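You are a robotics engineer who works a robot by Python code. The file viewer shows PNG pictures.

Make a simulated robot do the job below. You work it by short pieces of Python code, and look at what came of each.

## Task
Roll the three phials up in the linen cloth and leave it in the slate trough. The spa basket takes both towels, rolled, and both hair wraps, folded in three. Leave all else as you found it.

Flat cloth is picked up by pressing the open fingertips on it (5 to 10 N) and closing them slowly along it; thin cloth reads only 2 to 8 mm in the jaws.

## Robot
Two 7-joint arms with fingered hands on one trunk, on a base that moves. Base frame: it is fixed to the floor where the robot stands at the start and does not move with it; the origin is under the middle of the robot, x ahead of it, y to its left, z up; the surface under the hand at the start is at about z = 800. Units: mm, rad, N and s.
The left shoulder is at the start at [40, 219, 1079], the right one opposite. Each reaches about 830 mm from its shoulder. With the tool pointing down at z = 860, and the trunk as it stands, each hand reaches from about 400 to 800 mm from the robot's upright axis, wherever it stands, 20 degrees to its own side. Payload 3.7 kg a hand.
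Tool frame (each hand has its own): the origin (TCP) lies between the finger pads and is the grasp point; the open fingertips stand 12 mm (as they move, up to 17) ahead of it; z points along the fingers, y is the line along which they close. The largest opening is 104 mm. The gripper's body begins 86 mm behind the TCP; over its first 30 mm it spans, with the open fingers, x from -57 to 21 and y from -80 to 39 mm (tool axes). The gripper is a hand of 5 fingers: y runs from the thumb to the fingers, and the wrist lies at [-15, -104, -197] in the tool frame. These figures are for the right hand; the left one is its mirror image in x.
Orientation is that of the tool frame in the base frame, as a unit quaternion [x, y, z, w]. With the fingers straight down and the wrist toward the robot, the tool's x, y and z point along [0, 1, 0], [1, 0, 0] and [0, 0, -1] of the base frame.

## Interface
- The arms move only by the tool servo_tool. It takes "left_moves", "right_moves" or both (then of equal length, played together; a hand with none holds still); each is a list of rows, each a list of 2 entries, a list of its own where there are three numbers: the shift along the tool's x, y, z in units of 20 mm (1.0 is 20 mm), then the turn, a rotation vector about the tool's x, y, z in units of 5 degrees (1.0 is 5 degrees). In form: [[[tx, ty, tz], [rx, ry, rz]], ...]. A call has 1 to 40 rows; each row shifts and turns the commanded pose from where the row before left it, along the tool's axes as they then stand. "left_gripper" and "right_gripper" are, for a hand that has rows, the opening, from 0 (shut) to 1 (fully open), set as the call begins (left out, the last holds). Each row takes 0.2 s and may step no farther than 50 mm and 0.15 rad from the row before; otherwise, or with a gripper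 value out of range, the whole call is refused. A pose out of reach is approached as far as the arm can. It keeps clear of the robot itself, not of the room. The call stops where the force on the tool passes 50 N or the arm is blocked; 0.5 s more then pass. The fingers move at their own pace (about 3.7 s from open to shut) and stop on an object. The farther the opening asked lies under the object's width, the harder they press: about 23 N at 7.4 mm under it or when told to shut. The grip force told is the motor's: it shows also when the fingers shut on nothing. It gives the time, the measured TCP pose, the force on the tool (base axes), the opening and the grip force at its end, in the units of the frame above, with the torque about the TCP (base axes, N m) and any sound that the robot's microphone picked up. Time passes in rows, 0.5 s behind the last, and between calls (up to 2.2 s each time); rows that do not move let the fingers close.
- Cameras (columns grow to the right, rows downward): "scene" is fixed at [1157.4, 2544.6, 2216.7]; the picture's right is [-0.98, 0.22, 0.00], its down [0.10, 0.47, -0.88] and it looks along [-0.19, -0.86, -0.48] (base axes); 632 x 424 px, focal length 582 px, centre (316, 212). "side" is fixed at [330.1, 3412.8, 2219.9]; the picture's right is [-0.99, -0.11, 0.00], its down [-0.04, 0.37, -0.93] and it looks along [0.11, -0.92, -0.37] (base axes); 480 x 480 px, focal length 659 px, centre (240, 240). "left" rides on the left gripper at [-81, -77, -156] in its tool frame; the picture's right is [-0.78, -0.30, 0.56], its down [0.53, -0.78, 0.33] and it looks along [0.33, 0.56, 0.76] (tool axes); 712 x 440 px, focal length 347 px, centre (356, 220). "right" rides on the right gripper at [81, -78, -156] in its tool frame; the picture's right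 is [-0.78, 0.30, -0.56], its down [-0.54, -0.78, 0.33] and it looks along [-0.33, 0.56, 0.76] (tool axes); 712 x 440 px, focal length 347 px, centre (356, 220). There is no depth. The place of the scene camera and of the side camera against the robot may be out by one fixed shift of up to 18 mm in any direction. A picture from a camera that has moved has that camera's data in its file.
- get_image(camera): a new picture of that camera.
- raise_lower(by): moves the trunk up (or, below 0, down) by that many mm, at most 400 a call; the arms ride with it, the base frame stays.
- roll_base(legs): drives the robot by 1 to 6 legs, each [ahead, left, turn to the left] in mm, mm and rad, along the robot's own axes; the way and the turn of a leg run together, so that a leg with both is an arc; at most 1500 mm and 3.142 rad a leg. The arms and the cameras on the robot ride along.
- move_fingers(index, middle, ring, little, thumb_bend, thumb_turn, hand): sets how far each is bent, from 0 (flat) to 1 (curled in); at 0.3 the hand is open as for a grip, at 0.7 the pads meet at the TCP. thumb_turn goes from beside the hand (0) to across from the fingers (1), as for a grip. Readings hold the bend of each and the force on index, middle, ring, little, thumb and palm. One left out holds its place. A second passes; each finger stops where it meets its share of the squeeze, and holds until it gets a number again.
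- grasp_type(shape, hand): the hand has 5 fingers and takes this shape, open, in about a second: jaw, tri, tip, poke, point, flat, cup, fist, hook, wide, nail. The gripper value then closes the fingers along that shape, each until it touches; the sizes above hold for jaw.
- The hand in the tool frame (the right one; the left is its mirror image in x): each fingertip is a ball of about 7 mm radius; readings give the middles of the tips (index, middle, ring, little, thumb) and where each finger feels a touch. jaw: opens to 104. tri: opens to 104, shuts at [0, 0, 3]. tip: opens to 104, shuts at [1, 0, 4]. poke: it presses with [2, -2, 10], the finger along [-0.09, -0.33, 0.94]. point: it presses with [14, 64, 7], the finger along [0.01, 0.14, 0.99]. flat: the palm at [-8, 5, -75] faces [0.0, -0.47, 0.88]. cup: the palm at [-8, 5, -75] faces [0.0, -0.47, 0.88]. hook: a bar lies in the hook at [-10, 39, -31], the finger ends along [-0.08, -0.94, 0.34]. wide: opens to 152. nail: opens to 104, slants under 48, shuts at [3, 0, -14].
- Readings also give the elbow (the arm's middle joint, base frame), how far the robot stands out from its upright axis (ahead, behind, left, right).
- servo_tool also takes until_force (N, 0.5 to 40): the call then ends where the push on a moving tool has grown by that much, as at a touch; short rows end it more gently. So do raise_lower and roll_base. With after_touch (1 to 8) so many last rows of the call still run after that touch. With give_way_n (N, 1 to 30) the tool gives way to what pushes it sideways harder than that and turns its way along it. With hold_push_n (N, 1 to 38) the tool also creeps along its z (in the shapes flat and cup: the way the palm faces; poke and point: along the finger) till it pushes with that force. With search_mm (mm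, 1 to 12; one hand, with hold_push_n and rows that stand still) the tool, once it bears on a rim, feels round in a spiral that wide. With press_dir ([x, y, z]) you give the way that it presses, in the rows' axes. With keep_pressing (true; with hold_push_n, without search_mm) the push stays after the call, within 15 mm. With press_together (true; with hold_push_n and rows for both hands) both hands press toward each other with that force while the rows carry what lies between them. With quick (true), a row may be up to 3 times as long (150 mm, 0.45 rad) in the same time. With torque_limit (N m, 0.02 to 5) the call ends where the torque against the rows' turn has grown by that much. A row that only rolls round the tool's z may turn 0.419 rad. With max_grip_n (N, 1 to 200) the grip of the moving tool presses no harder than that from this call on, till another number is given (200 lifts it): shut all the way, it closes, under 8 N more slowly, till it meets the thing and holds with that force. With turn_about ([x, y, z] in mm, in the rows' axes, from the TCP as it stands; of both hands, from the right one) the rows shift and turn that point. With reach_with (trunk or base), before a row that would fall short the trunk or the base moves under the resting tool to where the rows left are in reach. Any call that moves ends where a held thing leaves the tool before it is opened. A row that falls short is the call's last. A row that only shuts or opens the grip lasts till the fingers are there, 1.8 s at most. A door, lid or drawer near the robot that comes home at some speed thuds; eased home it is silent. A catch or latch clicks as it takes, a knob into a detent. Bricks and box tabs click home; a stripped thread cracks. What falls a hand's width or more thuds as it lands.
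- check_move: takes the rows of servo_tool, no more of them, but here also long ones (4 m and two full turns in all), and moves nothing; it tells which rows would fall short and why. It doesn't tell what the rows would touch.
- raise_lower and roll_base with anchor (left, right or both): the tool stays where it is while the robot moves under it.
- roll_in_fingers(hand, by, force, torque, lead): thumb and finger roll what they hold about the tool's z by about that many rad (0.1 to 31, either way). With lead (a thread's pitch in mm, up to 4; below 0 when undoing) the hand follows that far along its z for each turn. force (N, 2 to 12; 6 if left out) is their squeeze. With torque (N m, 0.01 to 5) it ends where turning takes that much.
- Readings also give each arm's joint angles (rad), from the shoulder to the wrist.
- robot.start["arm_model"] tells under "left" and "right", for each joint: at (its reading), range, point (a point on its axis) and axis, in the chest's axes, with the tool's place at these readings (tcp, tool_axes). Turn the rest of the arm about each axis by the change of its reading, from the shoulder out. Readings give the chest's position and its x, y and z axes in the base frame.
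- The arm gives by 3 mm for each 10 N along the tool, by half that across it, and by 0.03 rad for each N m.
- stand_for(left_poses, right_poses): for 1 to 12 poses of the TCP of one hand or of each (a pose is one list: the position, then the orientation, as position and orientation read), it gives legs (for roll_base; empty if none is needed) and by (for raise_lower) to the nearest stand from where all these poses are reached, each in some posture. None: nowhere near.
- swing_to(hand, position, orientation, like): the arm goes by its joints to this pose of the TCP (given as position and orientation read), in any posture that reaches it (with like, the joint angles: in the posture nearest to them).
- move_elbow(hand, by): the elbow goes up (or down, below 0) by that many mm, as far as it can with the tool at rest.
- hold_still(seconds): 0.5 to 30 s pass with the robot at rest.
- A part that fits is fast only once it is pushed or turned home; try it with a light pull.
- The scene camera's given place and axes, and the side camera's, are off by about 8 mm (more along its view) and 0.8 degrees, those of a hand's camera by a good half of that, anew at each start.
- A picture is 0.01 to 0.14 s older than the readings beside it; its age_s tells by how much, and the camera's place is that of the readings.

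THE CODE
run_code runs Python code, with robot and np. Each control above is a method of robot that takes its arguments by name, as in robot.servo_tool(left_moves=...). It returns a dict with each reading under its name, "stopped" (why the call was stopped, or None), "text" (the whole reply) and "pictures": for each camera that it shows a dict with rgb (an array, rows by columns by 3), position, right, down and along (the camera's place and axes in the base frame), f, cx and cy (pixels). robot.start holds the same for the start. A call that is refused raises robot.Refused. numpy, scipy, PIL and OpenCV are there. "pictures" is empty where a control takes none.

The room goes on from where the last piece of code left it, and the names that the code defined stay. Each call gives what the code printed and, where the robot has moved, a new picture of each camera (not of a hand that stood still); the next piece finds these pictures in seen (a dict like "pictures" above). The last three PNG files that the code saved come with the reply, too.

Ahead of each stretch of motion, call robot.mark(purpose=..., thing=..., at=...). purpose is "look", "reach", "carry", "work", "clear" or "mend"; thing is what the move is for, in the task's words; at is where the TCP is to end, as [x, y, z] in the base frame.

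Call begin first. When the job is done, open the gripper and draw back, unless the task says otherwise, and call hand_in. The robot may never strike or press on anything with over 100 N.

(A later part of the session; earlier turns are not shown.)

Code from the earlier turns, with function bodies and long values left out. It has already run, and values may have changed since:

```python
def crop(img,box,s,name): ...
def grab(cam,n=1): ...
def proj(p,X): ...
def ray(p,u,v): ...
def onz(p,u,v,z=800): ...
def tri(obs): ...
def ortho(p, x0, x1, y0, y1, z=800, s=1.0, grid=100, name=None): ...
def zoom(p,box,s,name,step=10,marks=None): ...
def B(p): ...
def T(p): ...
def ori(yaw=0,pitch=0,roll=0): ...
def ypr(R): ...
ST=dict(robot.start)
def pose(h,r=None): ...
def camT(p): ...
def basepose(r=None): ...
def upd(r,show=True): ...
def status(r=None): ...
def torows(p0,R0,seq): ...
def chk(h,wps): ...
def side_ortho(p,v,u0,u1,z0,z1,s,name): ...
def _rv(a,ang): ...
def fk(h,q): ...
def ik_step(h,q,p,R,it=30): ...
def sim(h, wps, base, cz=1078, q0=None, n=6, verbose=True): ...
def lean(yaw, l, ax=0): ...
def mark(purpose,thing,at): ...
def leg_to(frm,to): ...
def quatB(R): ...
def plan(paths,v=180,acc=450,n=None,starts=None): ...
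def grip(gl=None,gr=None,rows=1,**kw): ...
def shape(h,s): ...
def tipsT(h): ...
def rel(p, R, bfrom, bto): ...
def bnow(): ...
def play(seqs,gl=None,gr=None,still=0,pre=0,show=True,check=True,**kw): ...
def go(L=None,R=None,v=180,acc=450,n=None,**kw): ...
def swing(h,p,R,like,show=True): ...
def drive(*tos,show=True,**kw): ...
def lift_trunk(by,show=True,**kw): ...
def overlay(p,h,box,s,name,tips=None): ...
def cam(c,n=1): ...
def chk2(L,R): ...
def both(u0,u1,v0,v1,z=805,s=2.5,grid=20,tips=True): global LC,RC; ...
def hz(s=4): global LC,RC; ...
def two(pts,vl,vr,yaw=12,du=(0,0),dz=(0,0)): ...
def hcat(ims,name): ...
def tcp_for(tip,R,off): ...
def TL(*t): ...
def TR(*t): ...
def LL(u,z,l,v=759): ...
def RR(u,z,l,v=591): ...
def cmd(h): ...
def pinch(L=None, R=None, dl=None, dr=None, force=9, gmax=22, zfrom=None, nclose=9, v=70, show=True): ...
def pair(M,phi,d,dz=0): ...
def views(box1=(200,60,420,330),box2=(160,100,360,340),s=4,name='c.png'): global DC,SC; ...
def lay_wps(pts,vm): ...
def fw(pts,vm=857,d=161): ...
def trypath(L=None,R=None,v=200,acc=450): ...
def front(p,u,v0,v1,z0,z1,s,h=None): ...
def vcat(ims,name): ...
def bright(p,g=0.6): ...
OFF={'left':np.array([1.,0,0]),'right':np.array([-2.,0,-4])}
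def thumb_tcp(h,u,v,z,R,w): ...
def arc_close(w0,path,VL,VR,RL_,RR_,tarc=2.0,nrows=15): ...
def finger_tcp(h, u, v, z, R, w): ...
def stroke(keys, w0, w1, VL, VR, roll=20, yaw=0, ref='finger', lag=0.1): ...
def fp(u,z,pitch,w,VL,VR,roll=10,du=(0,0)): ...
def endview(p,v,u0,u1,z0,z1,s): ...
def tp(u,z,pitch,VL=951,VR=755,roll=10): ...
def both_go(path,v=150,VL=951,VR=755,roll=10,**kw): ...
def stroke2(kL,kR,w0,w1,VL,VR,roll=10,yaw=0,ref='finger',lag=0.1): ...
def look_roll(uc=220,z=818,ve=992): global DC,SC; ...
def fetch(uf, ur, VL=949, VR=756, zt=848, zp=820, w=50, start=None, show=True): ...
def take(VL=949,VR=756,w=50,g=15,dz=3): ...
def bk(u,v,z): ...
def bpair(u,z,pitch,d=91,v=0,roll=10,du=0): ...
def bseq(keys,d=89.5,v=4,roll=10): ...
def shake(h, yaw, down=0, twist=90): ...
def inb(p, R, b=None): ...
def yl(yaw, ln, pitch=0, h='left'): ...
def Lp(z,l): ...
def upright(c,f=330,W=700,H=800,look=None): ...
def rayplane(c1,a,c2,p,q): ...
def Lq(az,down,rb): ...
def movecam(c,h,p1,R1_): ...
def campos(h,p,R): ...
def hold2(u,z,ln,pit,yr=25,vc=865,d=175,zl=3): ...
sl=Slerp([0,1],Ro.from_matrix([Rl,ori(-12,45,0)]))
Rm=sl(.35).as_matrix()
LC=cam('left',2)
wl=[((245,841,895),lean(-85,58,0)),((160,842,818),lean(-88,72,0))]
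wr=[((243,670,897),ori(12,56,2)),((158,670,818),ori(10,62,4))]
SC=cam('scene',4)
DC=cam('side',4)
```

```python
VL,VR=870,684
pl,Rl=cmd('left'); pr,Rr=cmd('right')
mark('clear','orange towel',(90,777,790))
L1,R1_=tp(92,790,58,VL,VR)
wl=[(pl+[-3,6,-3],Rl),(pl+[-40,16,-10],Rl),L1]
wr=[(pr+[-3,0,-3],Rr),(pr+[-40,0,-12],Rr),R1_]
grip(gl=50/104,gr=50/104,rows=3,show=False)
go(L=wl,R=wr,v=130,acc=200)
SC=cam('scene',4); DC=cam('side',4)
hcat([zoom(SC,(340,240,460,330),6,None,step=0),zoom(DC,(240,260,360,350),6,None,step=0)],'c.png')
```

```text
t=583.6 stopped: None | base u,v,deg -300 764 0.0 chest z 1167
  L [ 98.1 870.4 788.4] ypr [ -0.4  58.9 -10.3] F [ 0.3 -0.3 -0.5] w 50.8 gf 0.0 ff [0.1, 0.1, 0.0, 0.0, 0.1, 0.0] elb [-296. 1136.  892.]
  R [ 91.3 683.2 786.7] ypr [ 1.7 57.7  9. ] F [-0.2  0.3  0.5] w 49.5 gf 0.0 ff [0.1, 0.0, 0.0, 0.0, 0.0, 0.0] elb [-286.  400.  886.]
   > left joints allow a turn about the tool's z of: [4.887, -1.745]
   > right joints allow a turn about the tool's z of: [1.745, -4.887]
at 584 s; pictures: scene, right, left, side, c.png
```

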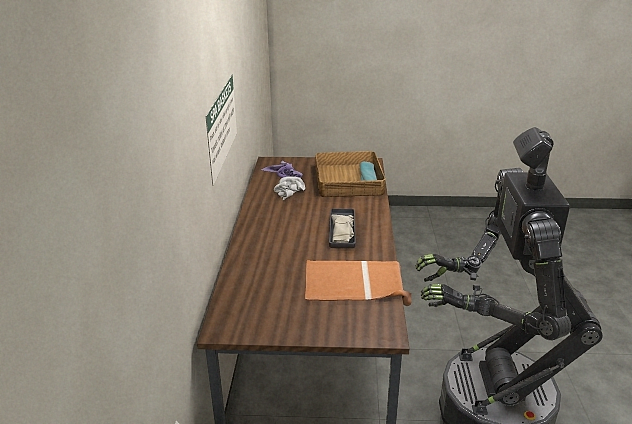

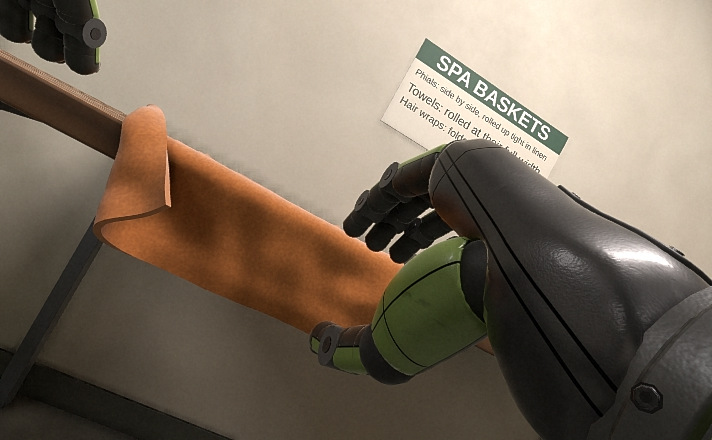

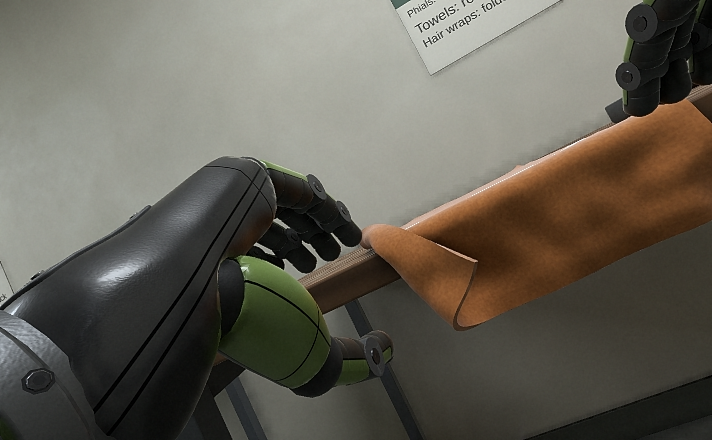

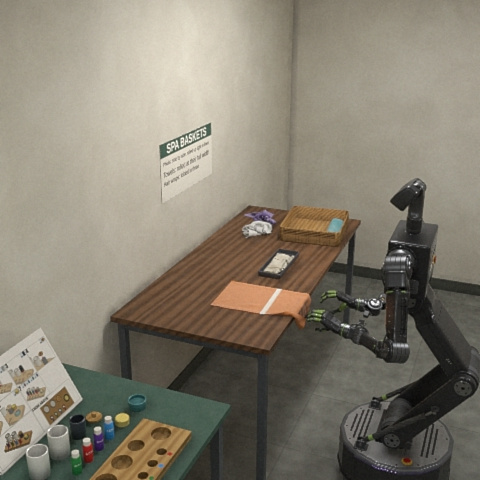

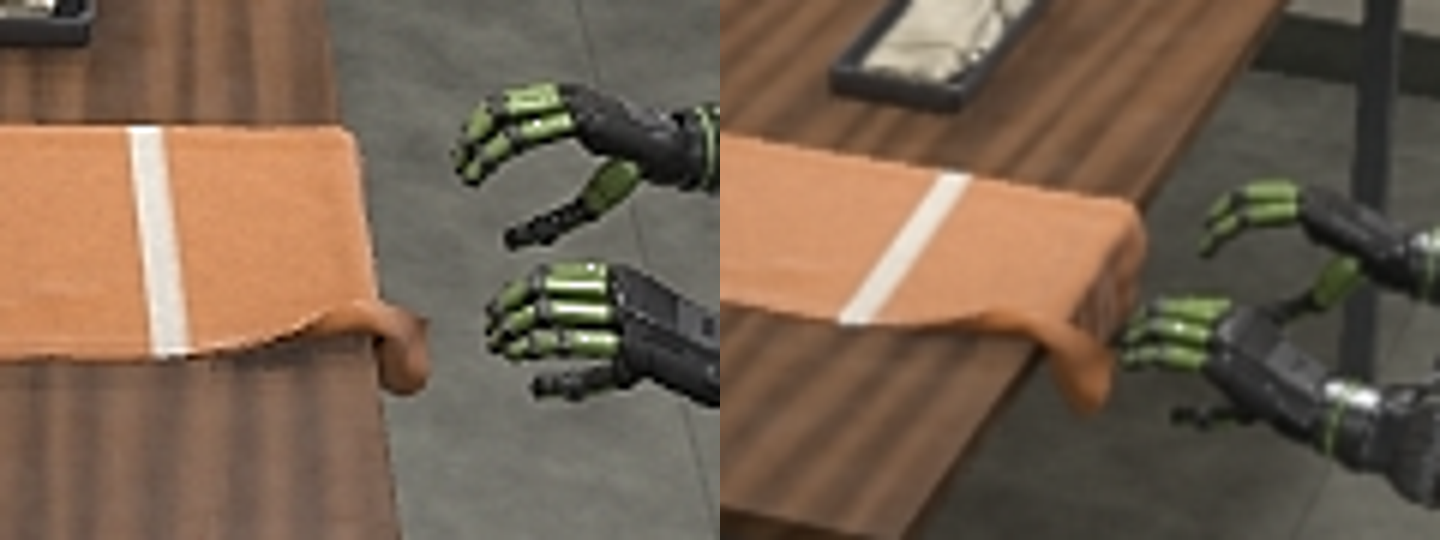

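```python
RC=cam('right',2); LC=cam('left',2)
for nm,a,b_ in(('A',(170,206),(476,262)),('fold bottom',(97,232),(457,327)),('fold top',(148,106),(372,227))):
    X,e=tri([(RC,*a),(LC,*b_)]); print(nm,X.round(),np.round(e,1))
print('hem',[rayplane(RC,a,LC,(500,316),(700,226)).round() for a in((150,263),(220,293),(300,330))])
def onu(c,a,u):
    d=ray(c,*a); return c['position']+d*(u-c['position'][0])/d[0]
print('table edge top/bottom L',onu(LC,(330,267),193).round(),onu(LC,(340,306),193).round(),' R',onu(RC,(60,78),193).round(),onu(RC,(60,127),193).round())
zoom(RC,(60,80,330,340),3.2,'a.png',step=20); zoom(LC,(300,170,600,400),3.2,'b.png',step=20)
```

```text
A [180. 804. 759.] [2.4 2.4]
fold bottom [185. 839. 719.] [1.4 1.4]
fold top [219. 866. 817.] [1.3 1.3]
hem [array([ 48., 764., 761.]), array([ 27., 736., 769.]), array([ 28., 705., 769.])]
table edge top/bottom L [193. 910. 802.] [193. 917. 769.]  R [193. 913. 804.] [193. 897. 774.]
at 584 s; pictures: a.png, b.png
```

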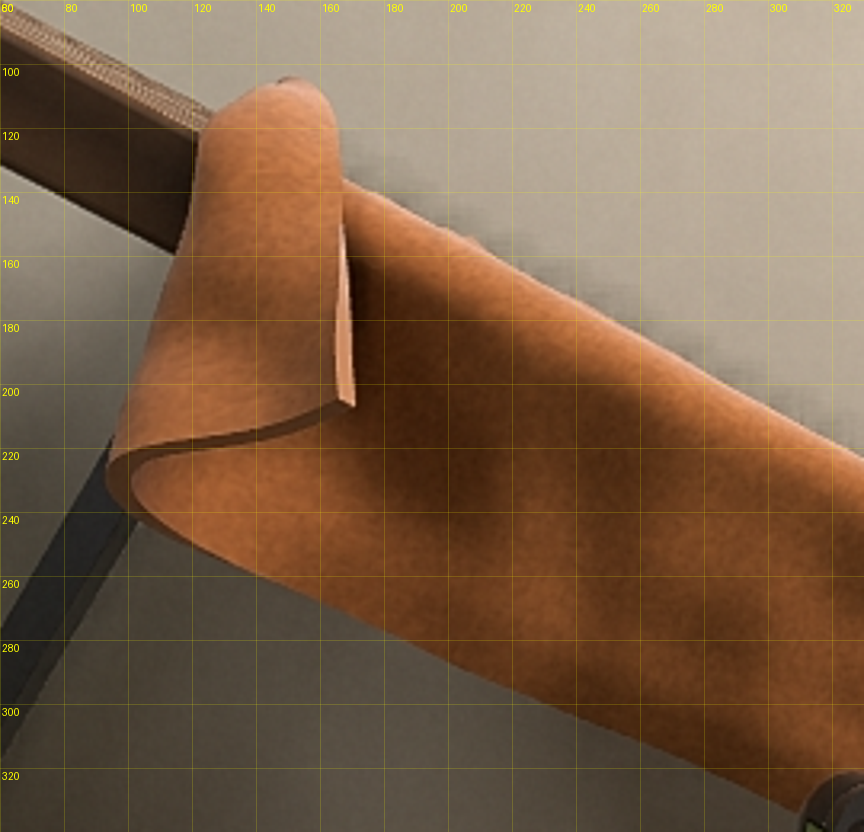

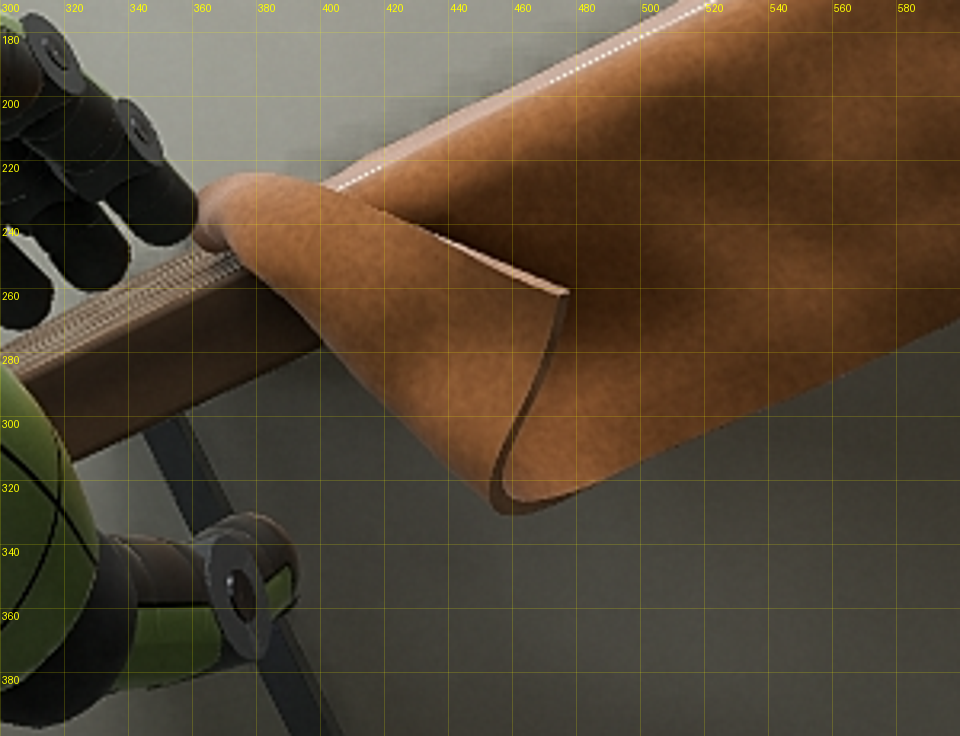

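```python
for u in(180,190,200):
    print(u,[onu(RC,a,u).round() for a in((150,263),(220,293),(300,330))],[onu(LC,a,u).round() for a in((500,316),(600,270),(700,226))])
```

```text
180 [array([180., 796., 718.]), array([180., 742., 719.]), array([180., 674., 720.])] [array([180., 807., 713.]), array([180., 733., 714.]), array([180., 667., 714.])]
190 [array([190., 798., 714.]), array([190., 743., 716.]), array([190., 672., 717.])] [array([190., 807., 710.]), array([190., 730., 711.]), array([190., 661., 711.])]
200 [array([200., 801., 711.]), array([200., 743., 713.]), array([200., 670., 713.])] [array([200., 806., 706.]), array([200., 727., 707.]), array([200., 656., 707.])]
at 584 s; pictures: none, as the robot has not moved
```

```python
VL,VR=866,684
W=[tp(120,835,48,VL,VR),tp(220,862,18,VL,VR),tp(315,842,0,VL,VR,6),tp(325,819,-1.5,VL,VR,6)]
mark('work','orange towel',(367,777,815))
go(L=[w[0] for w in W],R=[w[1] for w in W],v=200,acc=400,show=False)
play({'left':[],'right':[]},still=3,hold_push_n=3.5,show=False)
sq={h:[(cmd(h)[0]+[42*s,0,0],cmd(h)[1]) for s in(.1,.3,.55,.8,.95,1)] for h in('left','right')}
play(sq,hold_push_n=3.5)
SC=cam('scene',4); DC=cam('side',4)
hcat([zoom(SC,(280,230,430,330),5,None,step=0),zoom(DC,(195,250,345,350),5,None,step=0)],'c.png')
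```

```text
t=589.9 stopped: None | base u,v,deg -300 764 0.0 chest z 1168
  L [372.  861.6 816.4] ypr [-0.5 -0.3 -6.4] F [-1.4 -0.5  3.6] w 50.2 gf 0.1 ff [0.0, 0.0, 0.0, 0.1, 0.1, 0.0] elb [   3. 1026.  995.]
  R [367.4 686.  815.1] ypr [ 0.6 -2.   5.7] F [-1.5  0.1  3.7] w 49.8 gf 0.1 ff [0.0, 0.0, 0.1, 0.1, 0.0, 0.2] elb [  5. 521. 995.]
   > left joints allow a turn about the tool's z of: [0.873, -0.873]
   > right joints allow a turn about the tool's z of: [0.873, -0.873]
at 592 s; pictures: scene, right, left, side, c.png
```

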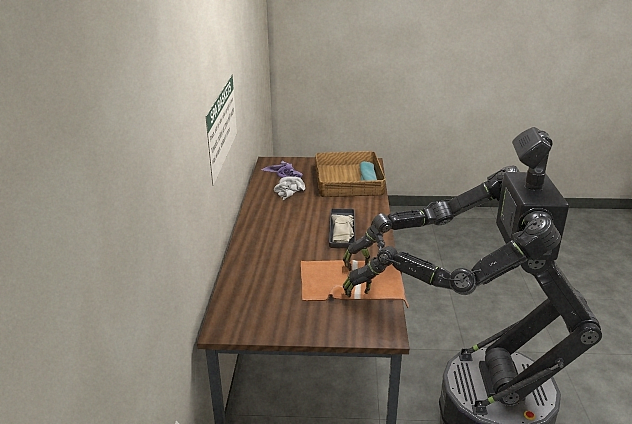

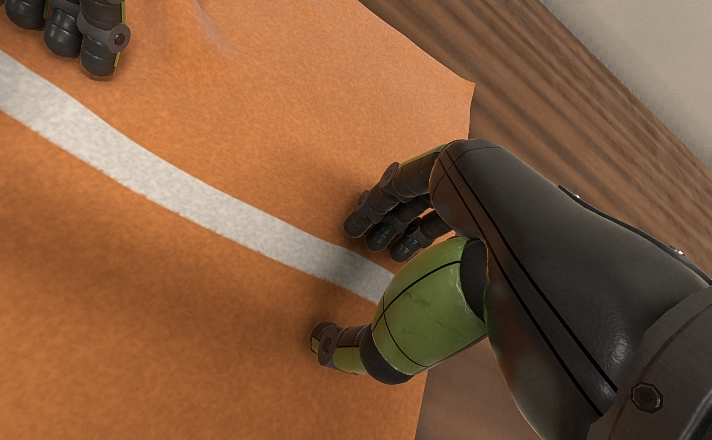

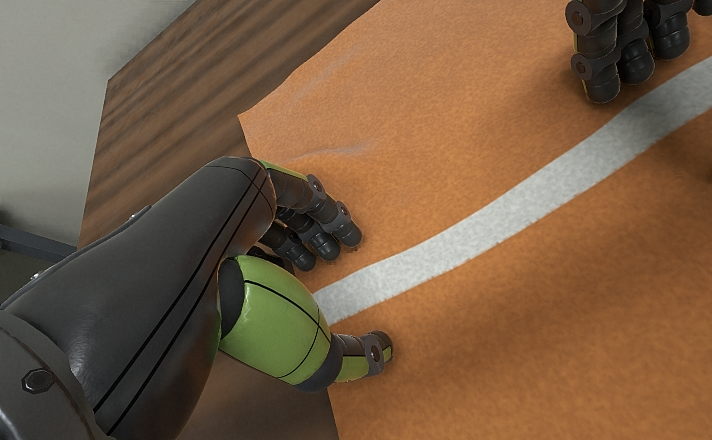

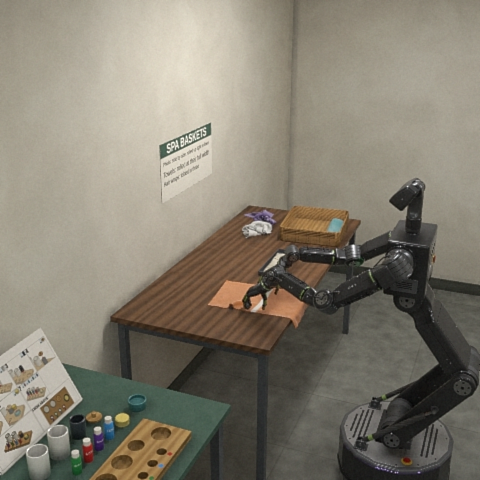

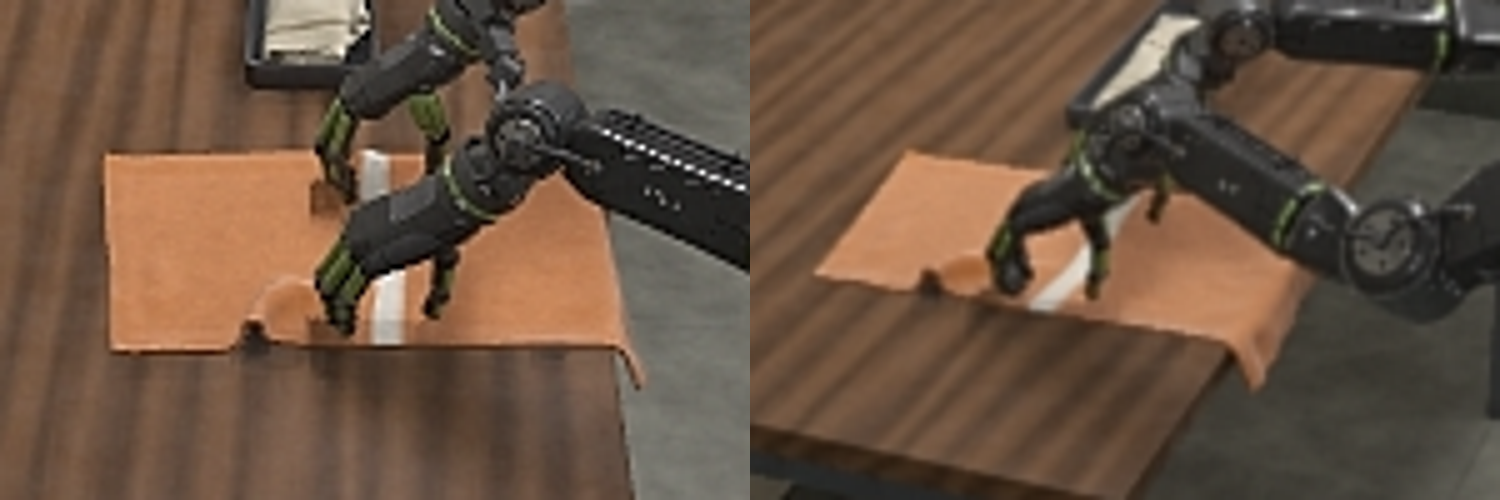

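```python
VL,VR=869,684
W=[tp(350,850,2,VL,VR,6),tp(215,868,24,VL,VR),tp(130,830,50,VL,VR),tp(132,778,64,VL,VR)]
mark('reach','orange towel',(168,777,795))
go(L=[w[0] for w in W],R=[w[1] for w in W],v=210,acc=400,gl=64/104,gr=64/104)
RC=cam('right',2); LC=cam('left',2); SC=cam('scene',4); DC=cam('side',4)
zoom(RC,(40,80,440,400),2.4,'a.png',step=20); zoom(LC,(272,80,672,400),2.4,'b.png',step=20)
```

```text
t=595.7 stopped: None | base u,v,deg -300 764 0.0 chest z 1168
  L [137.  872.2 773.2] ypr [ -0.1  64.8 -10.8] F [ 0.4 -0.3 -0.2] w 66.3 gf 0.0 ff [0.0, 0.1, 0.0, 0.0, 0.0, 0.0] elb [-278. 1107.  877.]
  R [129.1 682.4 776.9] ypr [ 0.8 63.4  9.5] F [0.1 0.  0.6] w 63.7 gf 0.1 ff [0.0, 0.0, 0.0, 0.0, 0.0, 0.1] elb [-270.  426.  874.]
   > left joints allow a turn about the tool's z of: [4.887, -1.571]
   > right joints allow a turn about the tool's z of: [1.571, -4.887]
at 596 s; pictures: scene, right, left, side, a.png, b.png
```

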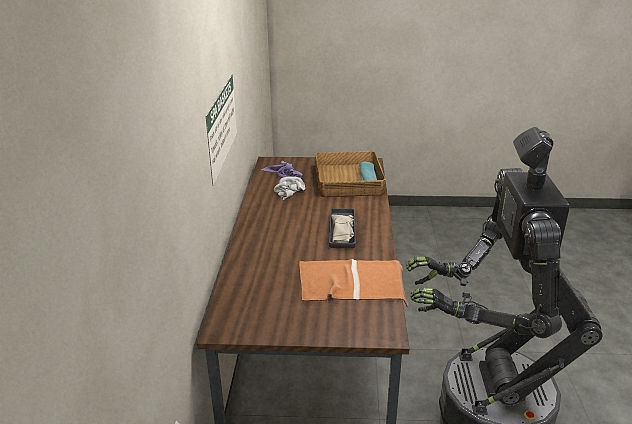

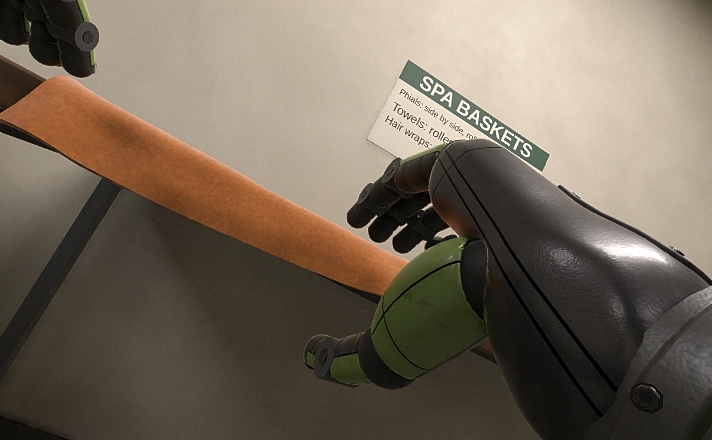

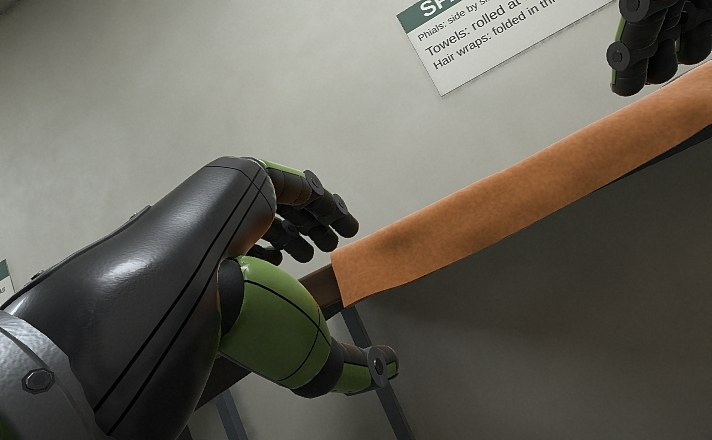

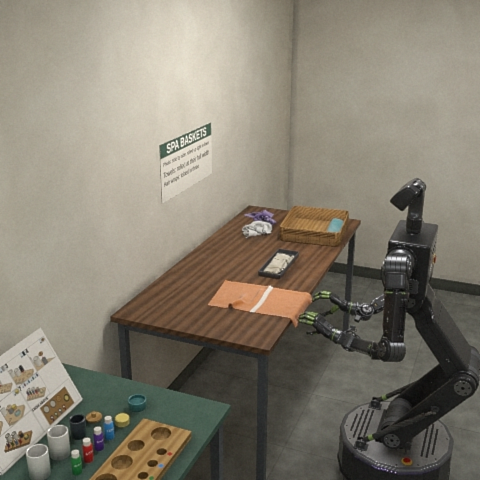

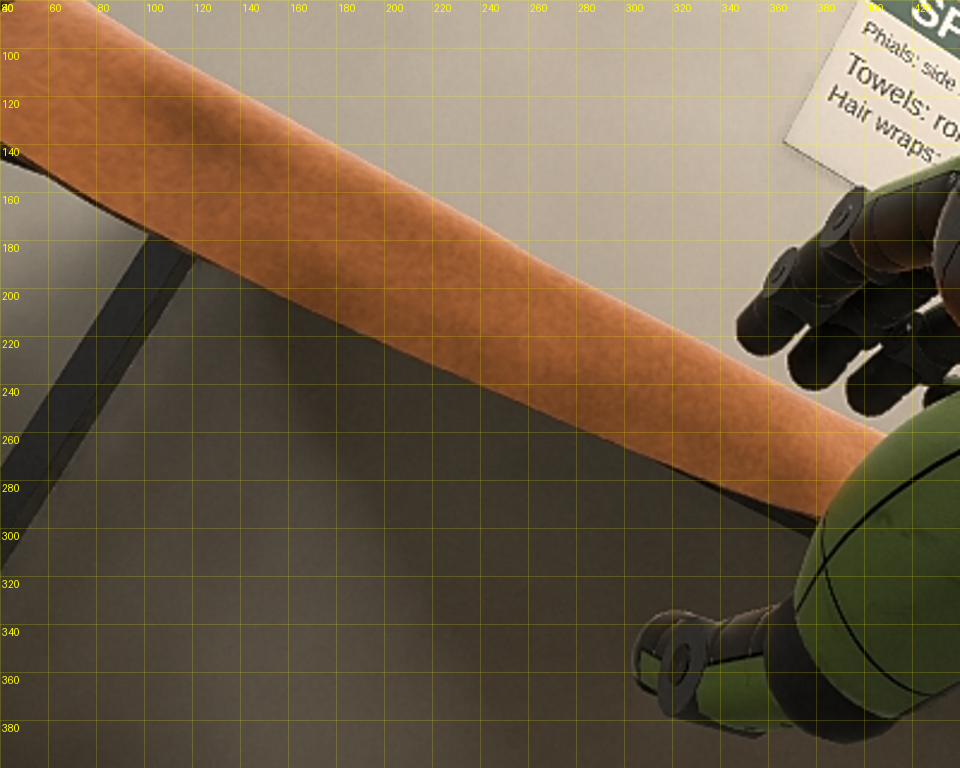

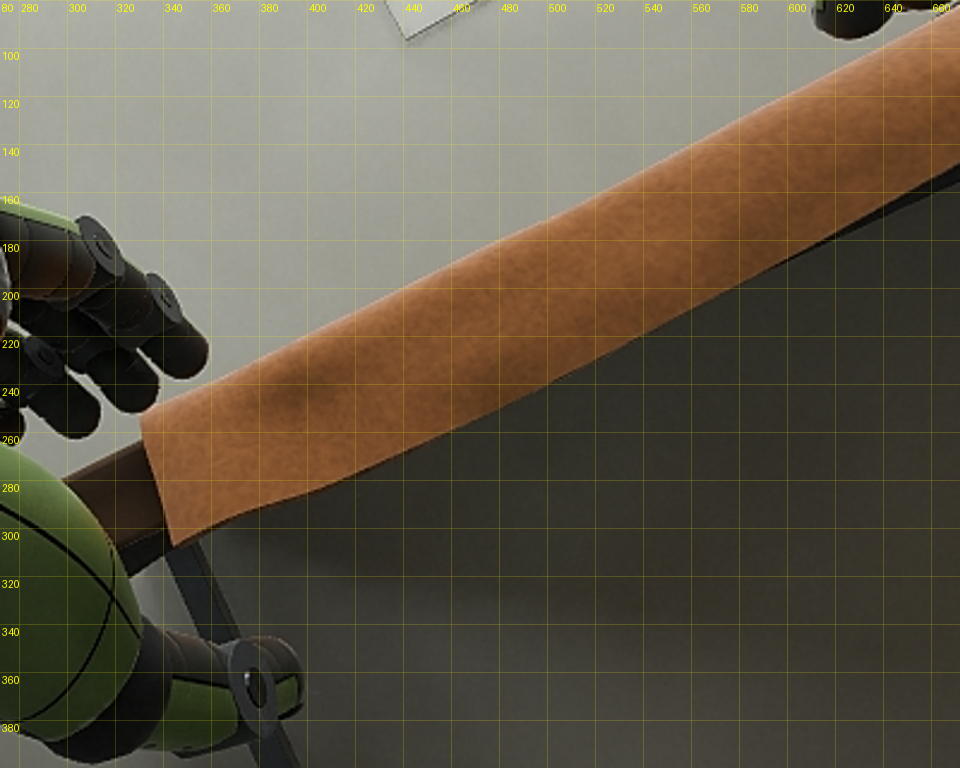

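```python
print('A',tri([(LC,344,307),(RC,0,113)]))
for u in(160,170,180):
    print(u,'R',[onu(RC,a,u).round().tolist() for a in((60,152),(200,222),(340,283),(380,295))],'L',[onu(LC,a,u).round().tolist() for a in((344,307),(380,291),(500,240),(660,153))])
print('left side at table edge',onu(LC,(331,255),193).round())
print(tipsT('left').round(),tipsT('right').round())
ortho(SC,120,660,600,960,806,1.6,20,'a.png')
```

```text
A (array([191.5, 901.9, 765.4]), [np.float64(1.9103779981724045), np.float64(1.9103779981720368)])
160 R [[160.0, 847.0, 765.0], [160.0, 768.0, 764.0], [160.0, 677.0, 769.0], [160.0, 650.0, 774.0]] L [[160.0, 891.0, 765.0], [160.0, 866.0, 764.0], [160.0, 791.0, 761.0], [160.0, 701.0, 765.0]]
170 R [[170.0, 853.0, 764.0], [170.0, 770.0, 764.0], [170.0, 675.0, 769.0], [170.0, 646.0, 773.0]] L [[170.0, 895.0, 765.0], [170.0, 869.0, 764.0], [170.0, 790.0, 760.0], [170.0, 695.0, 765.0]]
180 R [[180.0, 858.0, 763.0], [180.0, 772.0, 763.0], [180.0, 672.0, 768.0], [180.0, 643.0, 773.0]] L [[180.0, 898.0, 764.0], [180.0, 871.0, 763.0], [180.0, 789.0, 759.0], [180.0, 690.0, 764.0]]
left side at table edge [193. 894. 801.]
[[156. 866. 807.]
 [159. 882. 806.]
 [159. 898. 808.]
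 [151. 916. 812.]
 [122. 872. 735.]] [[149. 689. 810.]
 [151. 672. 809.]
 [152. 656. 811.]
 [144. 639. 815.]
 [113. 683. 740.]]
at 596 s; pictures: a.png
```

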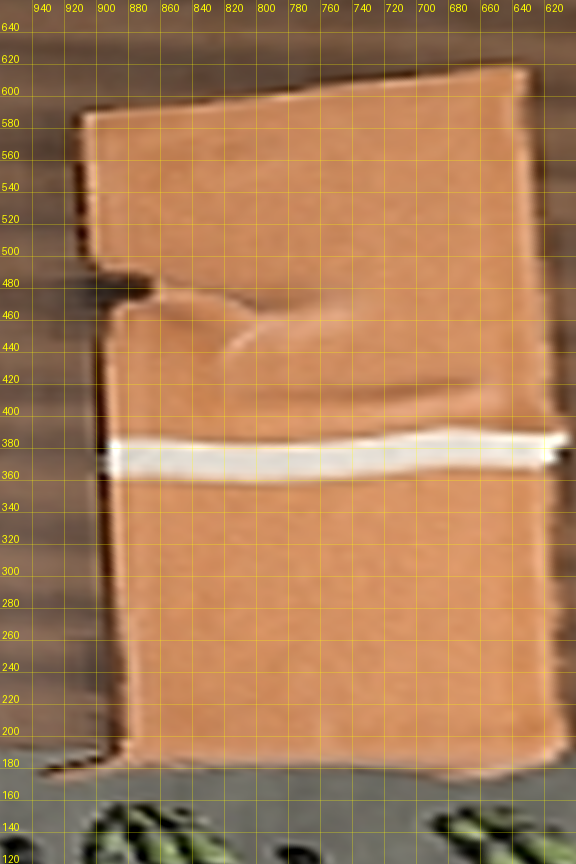

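```python
VL,VR=855,667
def thp(u,z,pitch,w,roll=10):
    o=[]
    for h,V,s in(('left',VL,-1),('right',VR,1)):
        R=ori(0,pitch,s*roll); q=thumb_tcp(h,u,V,z,R,w); q[1]=V; o.append((q,R))
    return o
W=[thp(165,745,66,64),thp(191,753,66,64)]
mark('reach','orange towel',(172,761,805))
go(L=[w[0] for w in W],R=[w[1] for w in W],v=110,acc=350,show=False)
keys=[(0,191,753,66),(0.4,184,760,66),(0.8,176,771,66),(1.2,171,784,65),(1.6,168,794,64),(2.0,167,799,63),(2.2,167,800,62)]
play(stroke(keys,64,0,VL,VR,roll=10,ref='thumb'),gl=0,gr=0,still=3,max_grip_n=15)
print(ST['left_fingertips'],ST['right_fingertips'])
hz(3.2)
```

```text
t=601.8 stopped: None | base u,v,deg -300 764 0.0 chest z 1168
  L [173.8 855.9 807.8] ypr [  0.4  62.9 -11. ] F [ 0.3 -1.7 -0.3] w 0.0 gf 14.8 ff [0.1, 0.1, 0.0, 0.1, 0.0, 0.1] elb [-268. 1086.  867.]
  R [166.4 667.6 805.6] ypr [ 1.  61.7  9.3] F [-0.1  1.4  0.4] w 0.0 gf 14.7 ff [0.0, 0.1, 0.0, 0.0, 0.1, 0.0] elb [-259.  421.  875.]
   > left joints allow a turn about the tool's z of: [5.236, -1.222]
   > right joints allow a turn about the tool's z of: [1.396, -5.236]
[[-2.5, 2.4, 2.9], [10.0, 2.0, 5.1], [27.2, -0.4, 0.5], [41.6, 1.7, -11.7], [2.3, -12.4, 4.0]] [[2.4, 3.5, 3.3], [-12.4, 0.2, 5.3], [-27.1, -0.7, -0.4], [-43.2, 39.2, -11.5], [-2.2, -10.4, 4.4]]
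at 602 s; pictures: scene, right, left, side, a.png, b.png
```

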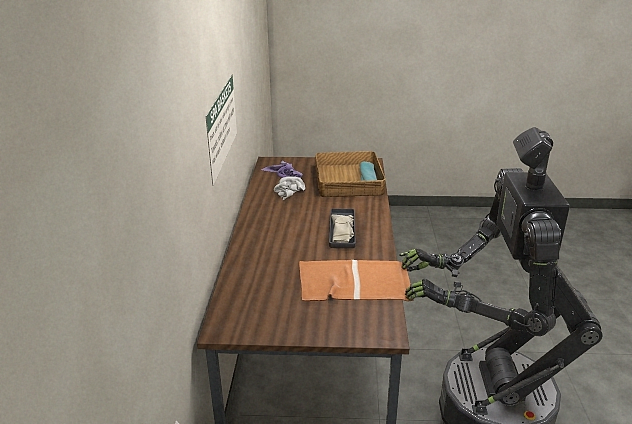

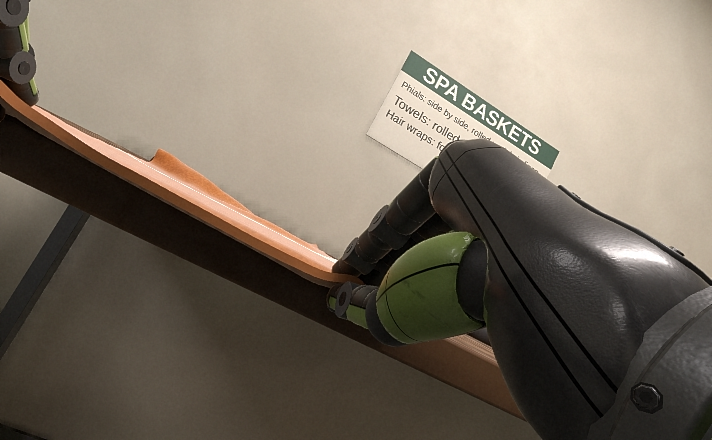

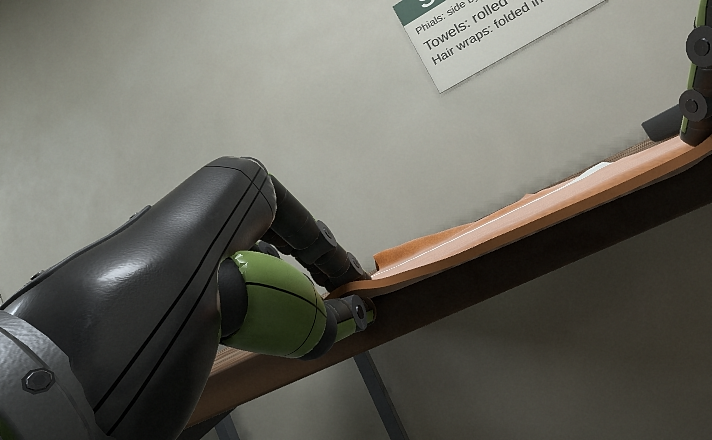

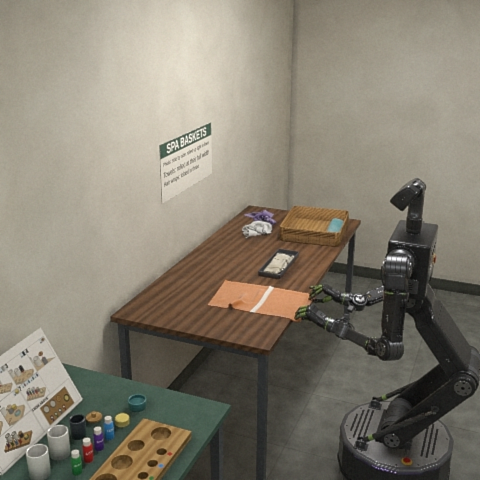

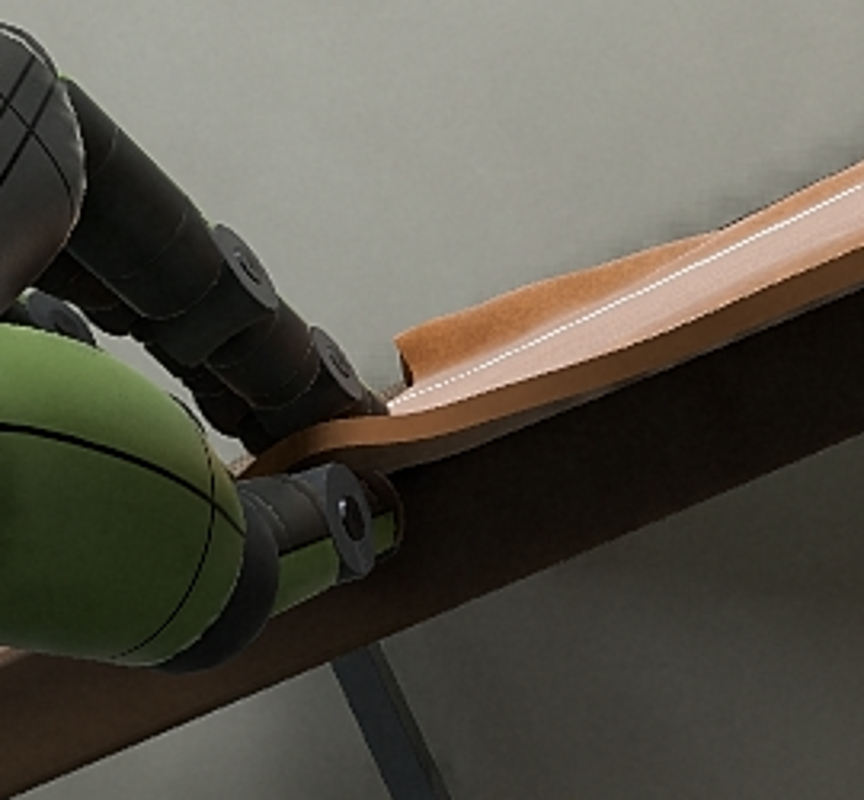

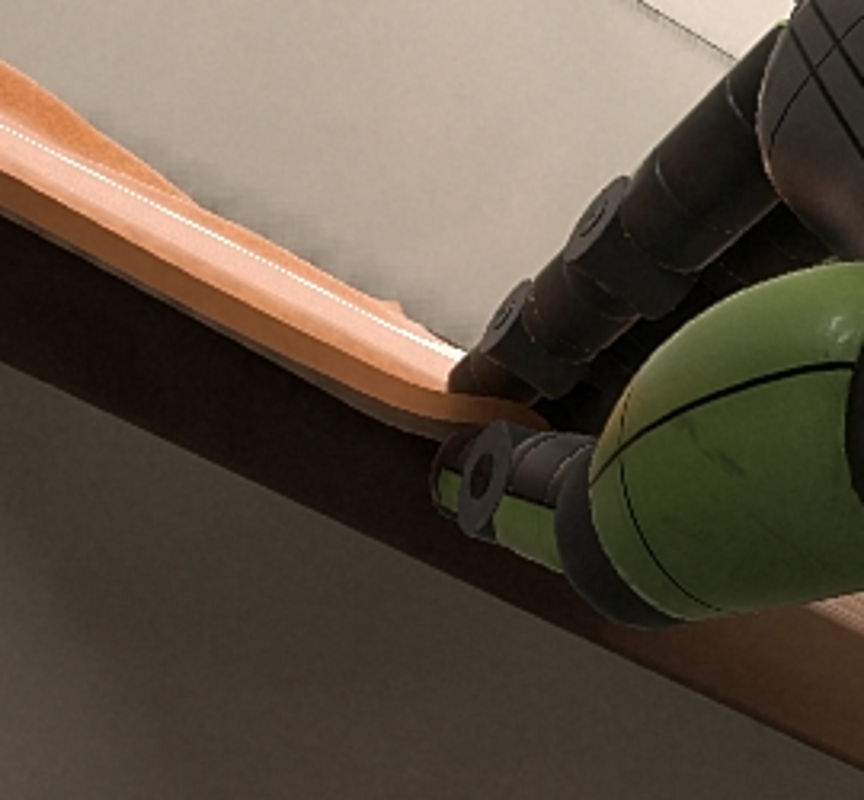

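```python
def flip(keys,VL,VR,v=110,**kw):
    W=[tp(u,z,p,VL,VR) for u,z,p in keys]
    return go(L=[w[0] for w in W],R=[w[1] for w in W],v=v,acc=350,**kw)
mark('work','orange towel',(243,761,834))
flip([(173,822,48),(187,837,25),(209,846,0),(231,843,-22),(243,835,-33)],VL-1,VR+1,v=160,gr=0,max_grip_n=15)
print(ST['left_fingertips'],ST['right_fingertips'])
hz(3.2)
```

```text
t=606.5 stopped: None | base u,v,deg -300 764 0.0 chest z 1169
  L [247.1 853.2 835.4] ypr [ -0.7 -31.9 -10.2] F [ 0.2 -1.2 -0.5] w 0.0 gf 14.9 ff [0.1, 0.0, 0.0, 0.1, 0.0, 0.0] elb [   1. 1035.  996.]
  R [243.  668.3 831.5] ypr [  0.6 -33.3   9.8] F [-0.1  0.7  0.3] w 0.0 gf 15.1 ff [0.0, 0.1, 0.1, 0.0, 0.0, 0.1] elb [  2. 489. 996.]
   > left joints allow a turn about the tool's z of: [1.222, -1.047]
   > right joints allow a turn about the tool's z of: [1.047, -1.222]
[[-1.7, 0.6, 2.8], [10.0, 2.0, 5.1], [27.2, -0.4, 0.5], [41.6, 1.7, -11.7], [3.4, -13.0, 4.3]] [[2.5, 2.4, 4.1], [-11.7, 0.1, 3.9], [-27.1, -0.7, -0.4], [-42.8, 39.9, -12.4], [-0.6, -11.2, 3.9]]
at 607 s; pictures: scene, right, left, side, a.png, b.png
```

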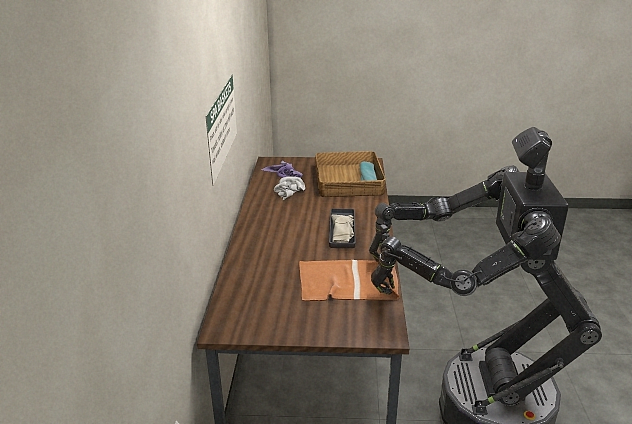

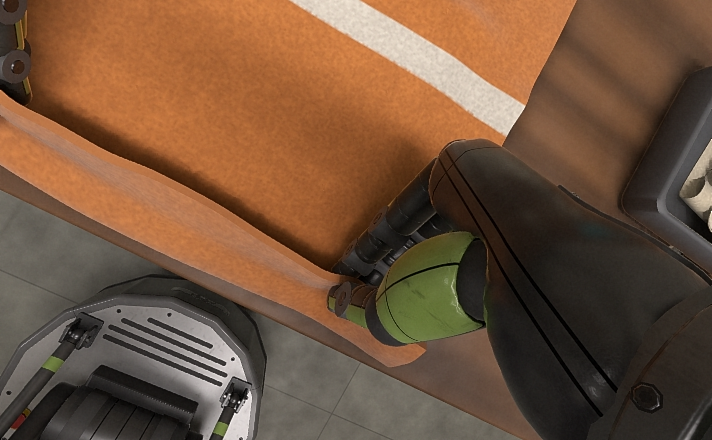

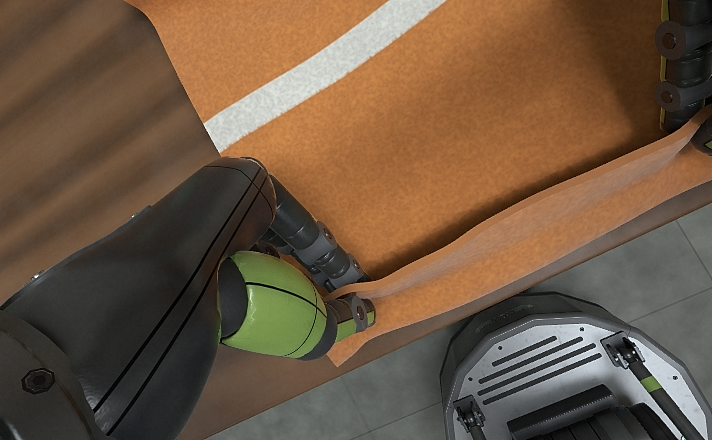

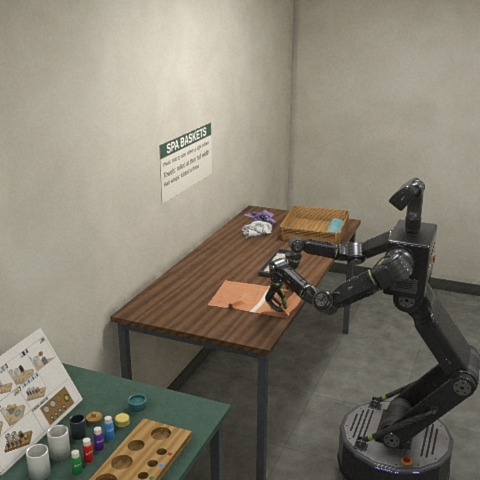

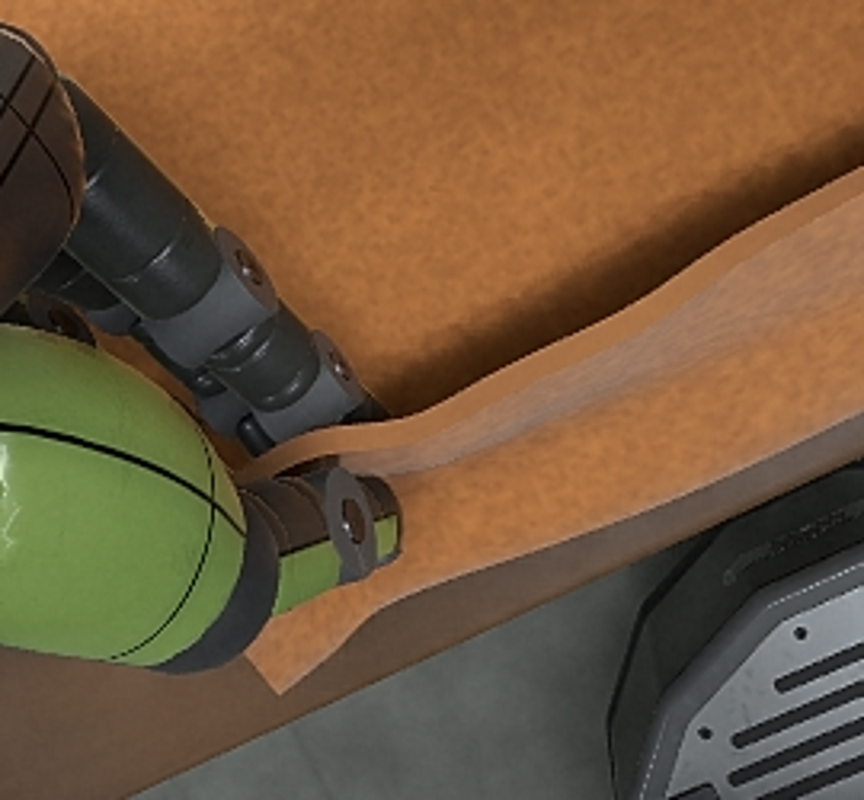

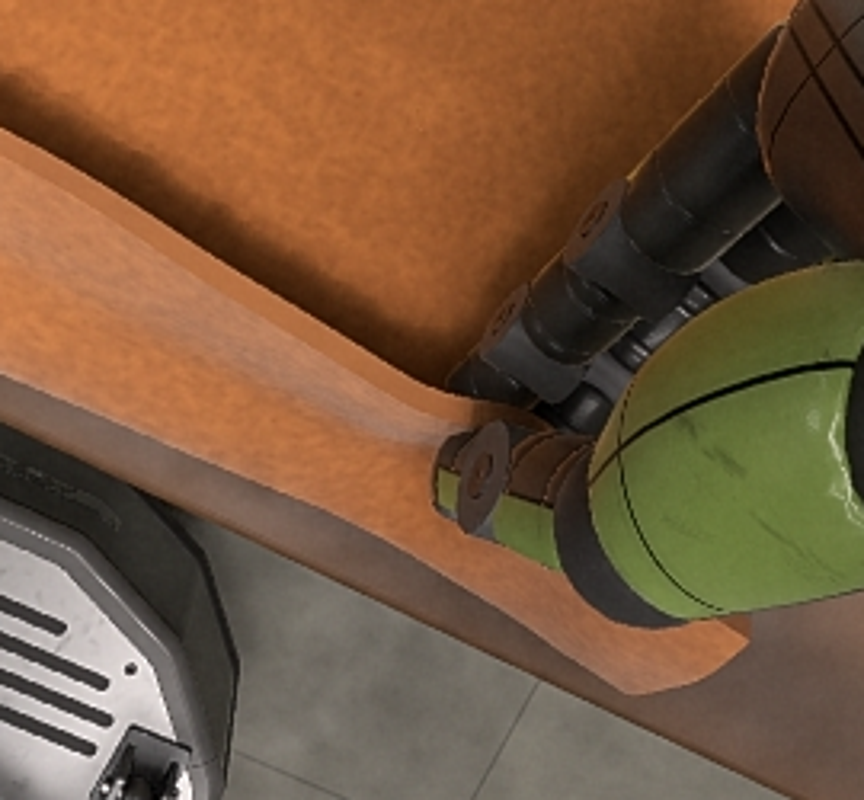

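```python
flip([(253,834,-33)],VL-1,VR+1,v=60,show=False)
t0={h:tipsT(h)[4]-OFF[h] for h in('left','right')}; print(t0)
keys=[(0,244,834,-33),(0.4,244,831,-22),(0.8,244,828,-10),(1.2,243,826,1),(1.8,242,824,10)]
play(stroke(keys,0,50,VL-1,VR+1,roll=10,ref='thumb'),gl=50/104,gr=50/104,still=1)
def look_roll(uc=220,z=818,ve=893,v0=600,v1=930):
    global SC,DC
    SC=cam('scene',8);DC=cam('side',8)
    hcat([endview(SC,ve,uc-80,uc+80,770,890,4),endview(DC,ve,uc-95,uc+65,775,895,4),ortho(SC,130,630,v0-20,v1+20,806,0.96,grid=40)],'c.png')
    both(uc-80,uc+120,v0,v1,z,3.0)
look_roll(240)
```

```text
{'left': array([239.5, 856.3, 836.3]), 'right': array([241.2, 668.9, 836. ])}
t=609.6 stopped: None | base u,v,deg -300 764 0.0 chest z 1168
  L [278.2 854.  834.1] ypr [ -0.6  11.  -10.3] F [ 0.4 -0.4 -0.5] w 48.8 gf 0.0 ff [0.0, 0.0, 0.1, 0.0, 0.1, 0.0] elb [ -77. 1094.  934.]
  R [272.4 667.6 830.5] ypr [0.5 9.5 9.8] F [-0.2  0.5  0. ] w 50.2 gf 0.0 ff [0.0, 0.0, 0.1, 0.0, 0.0, 0.0] elb [-79. 431. 933.]
   > left joints allow a turn about the tool's z of: [2.443, -2.618]
   > right joints allow a turn about the tool's z of: [2.618, -2.443]
at 610 s; pictures: scene, right, left, side, c.png, a.png, b.png
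```

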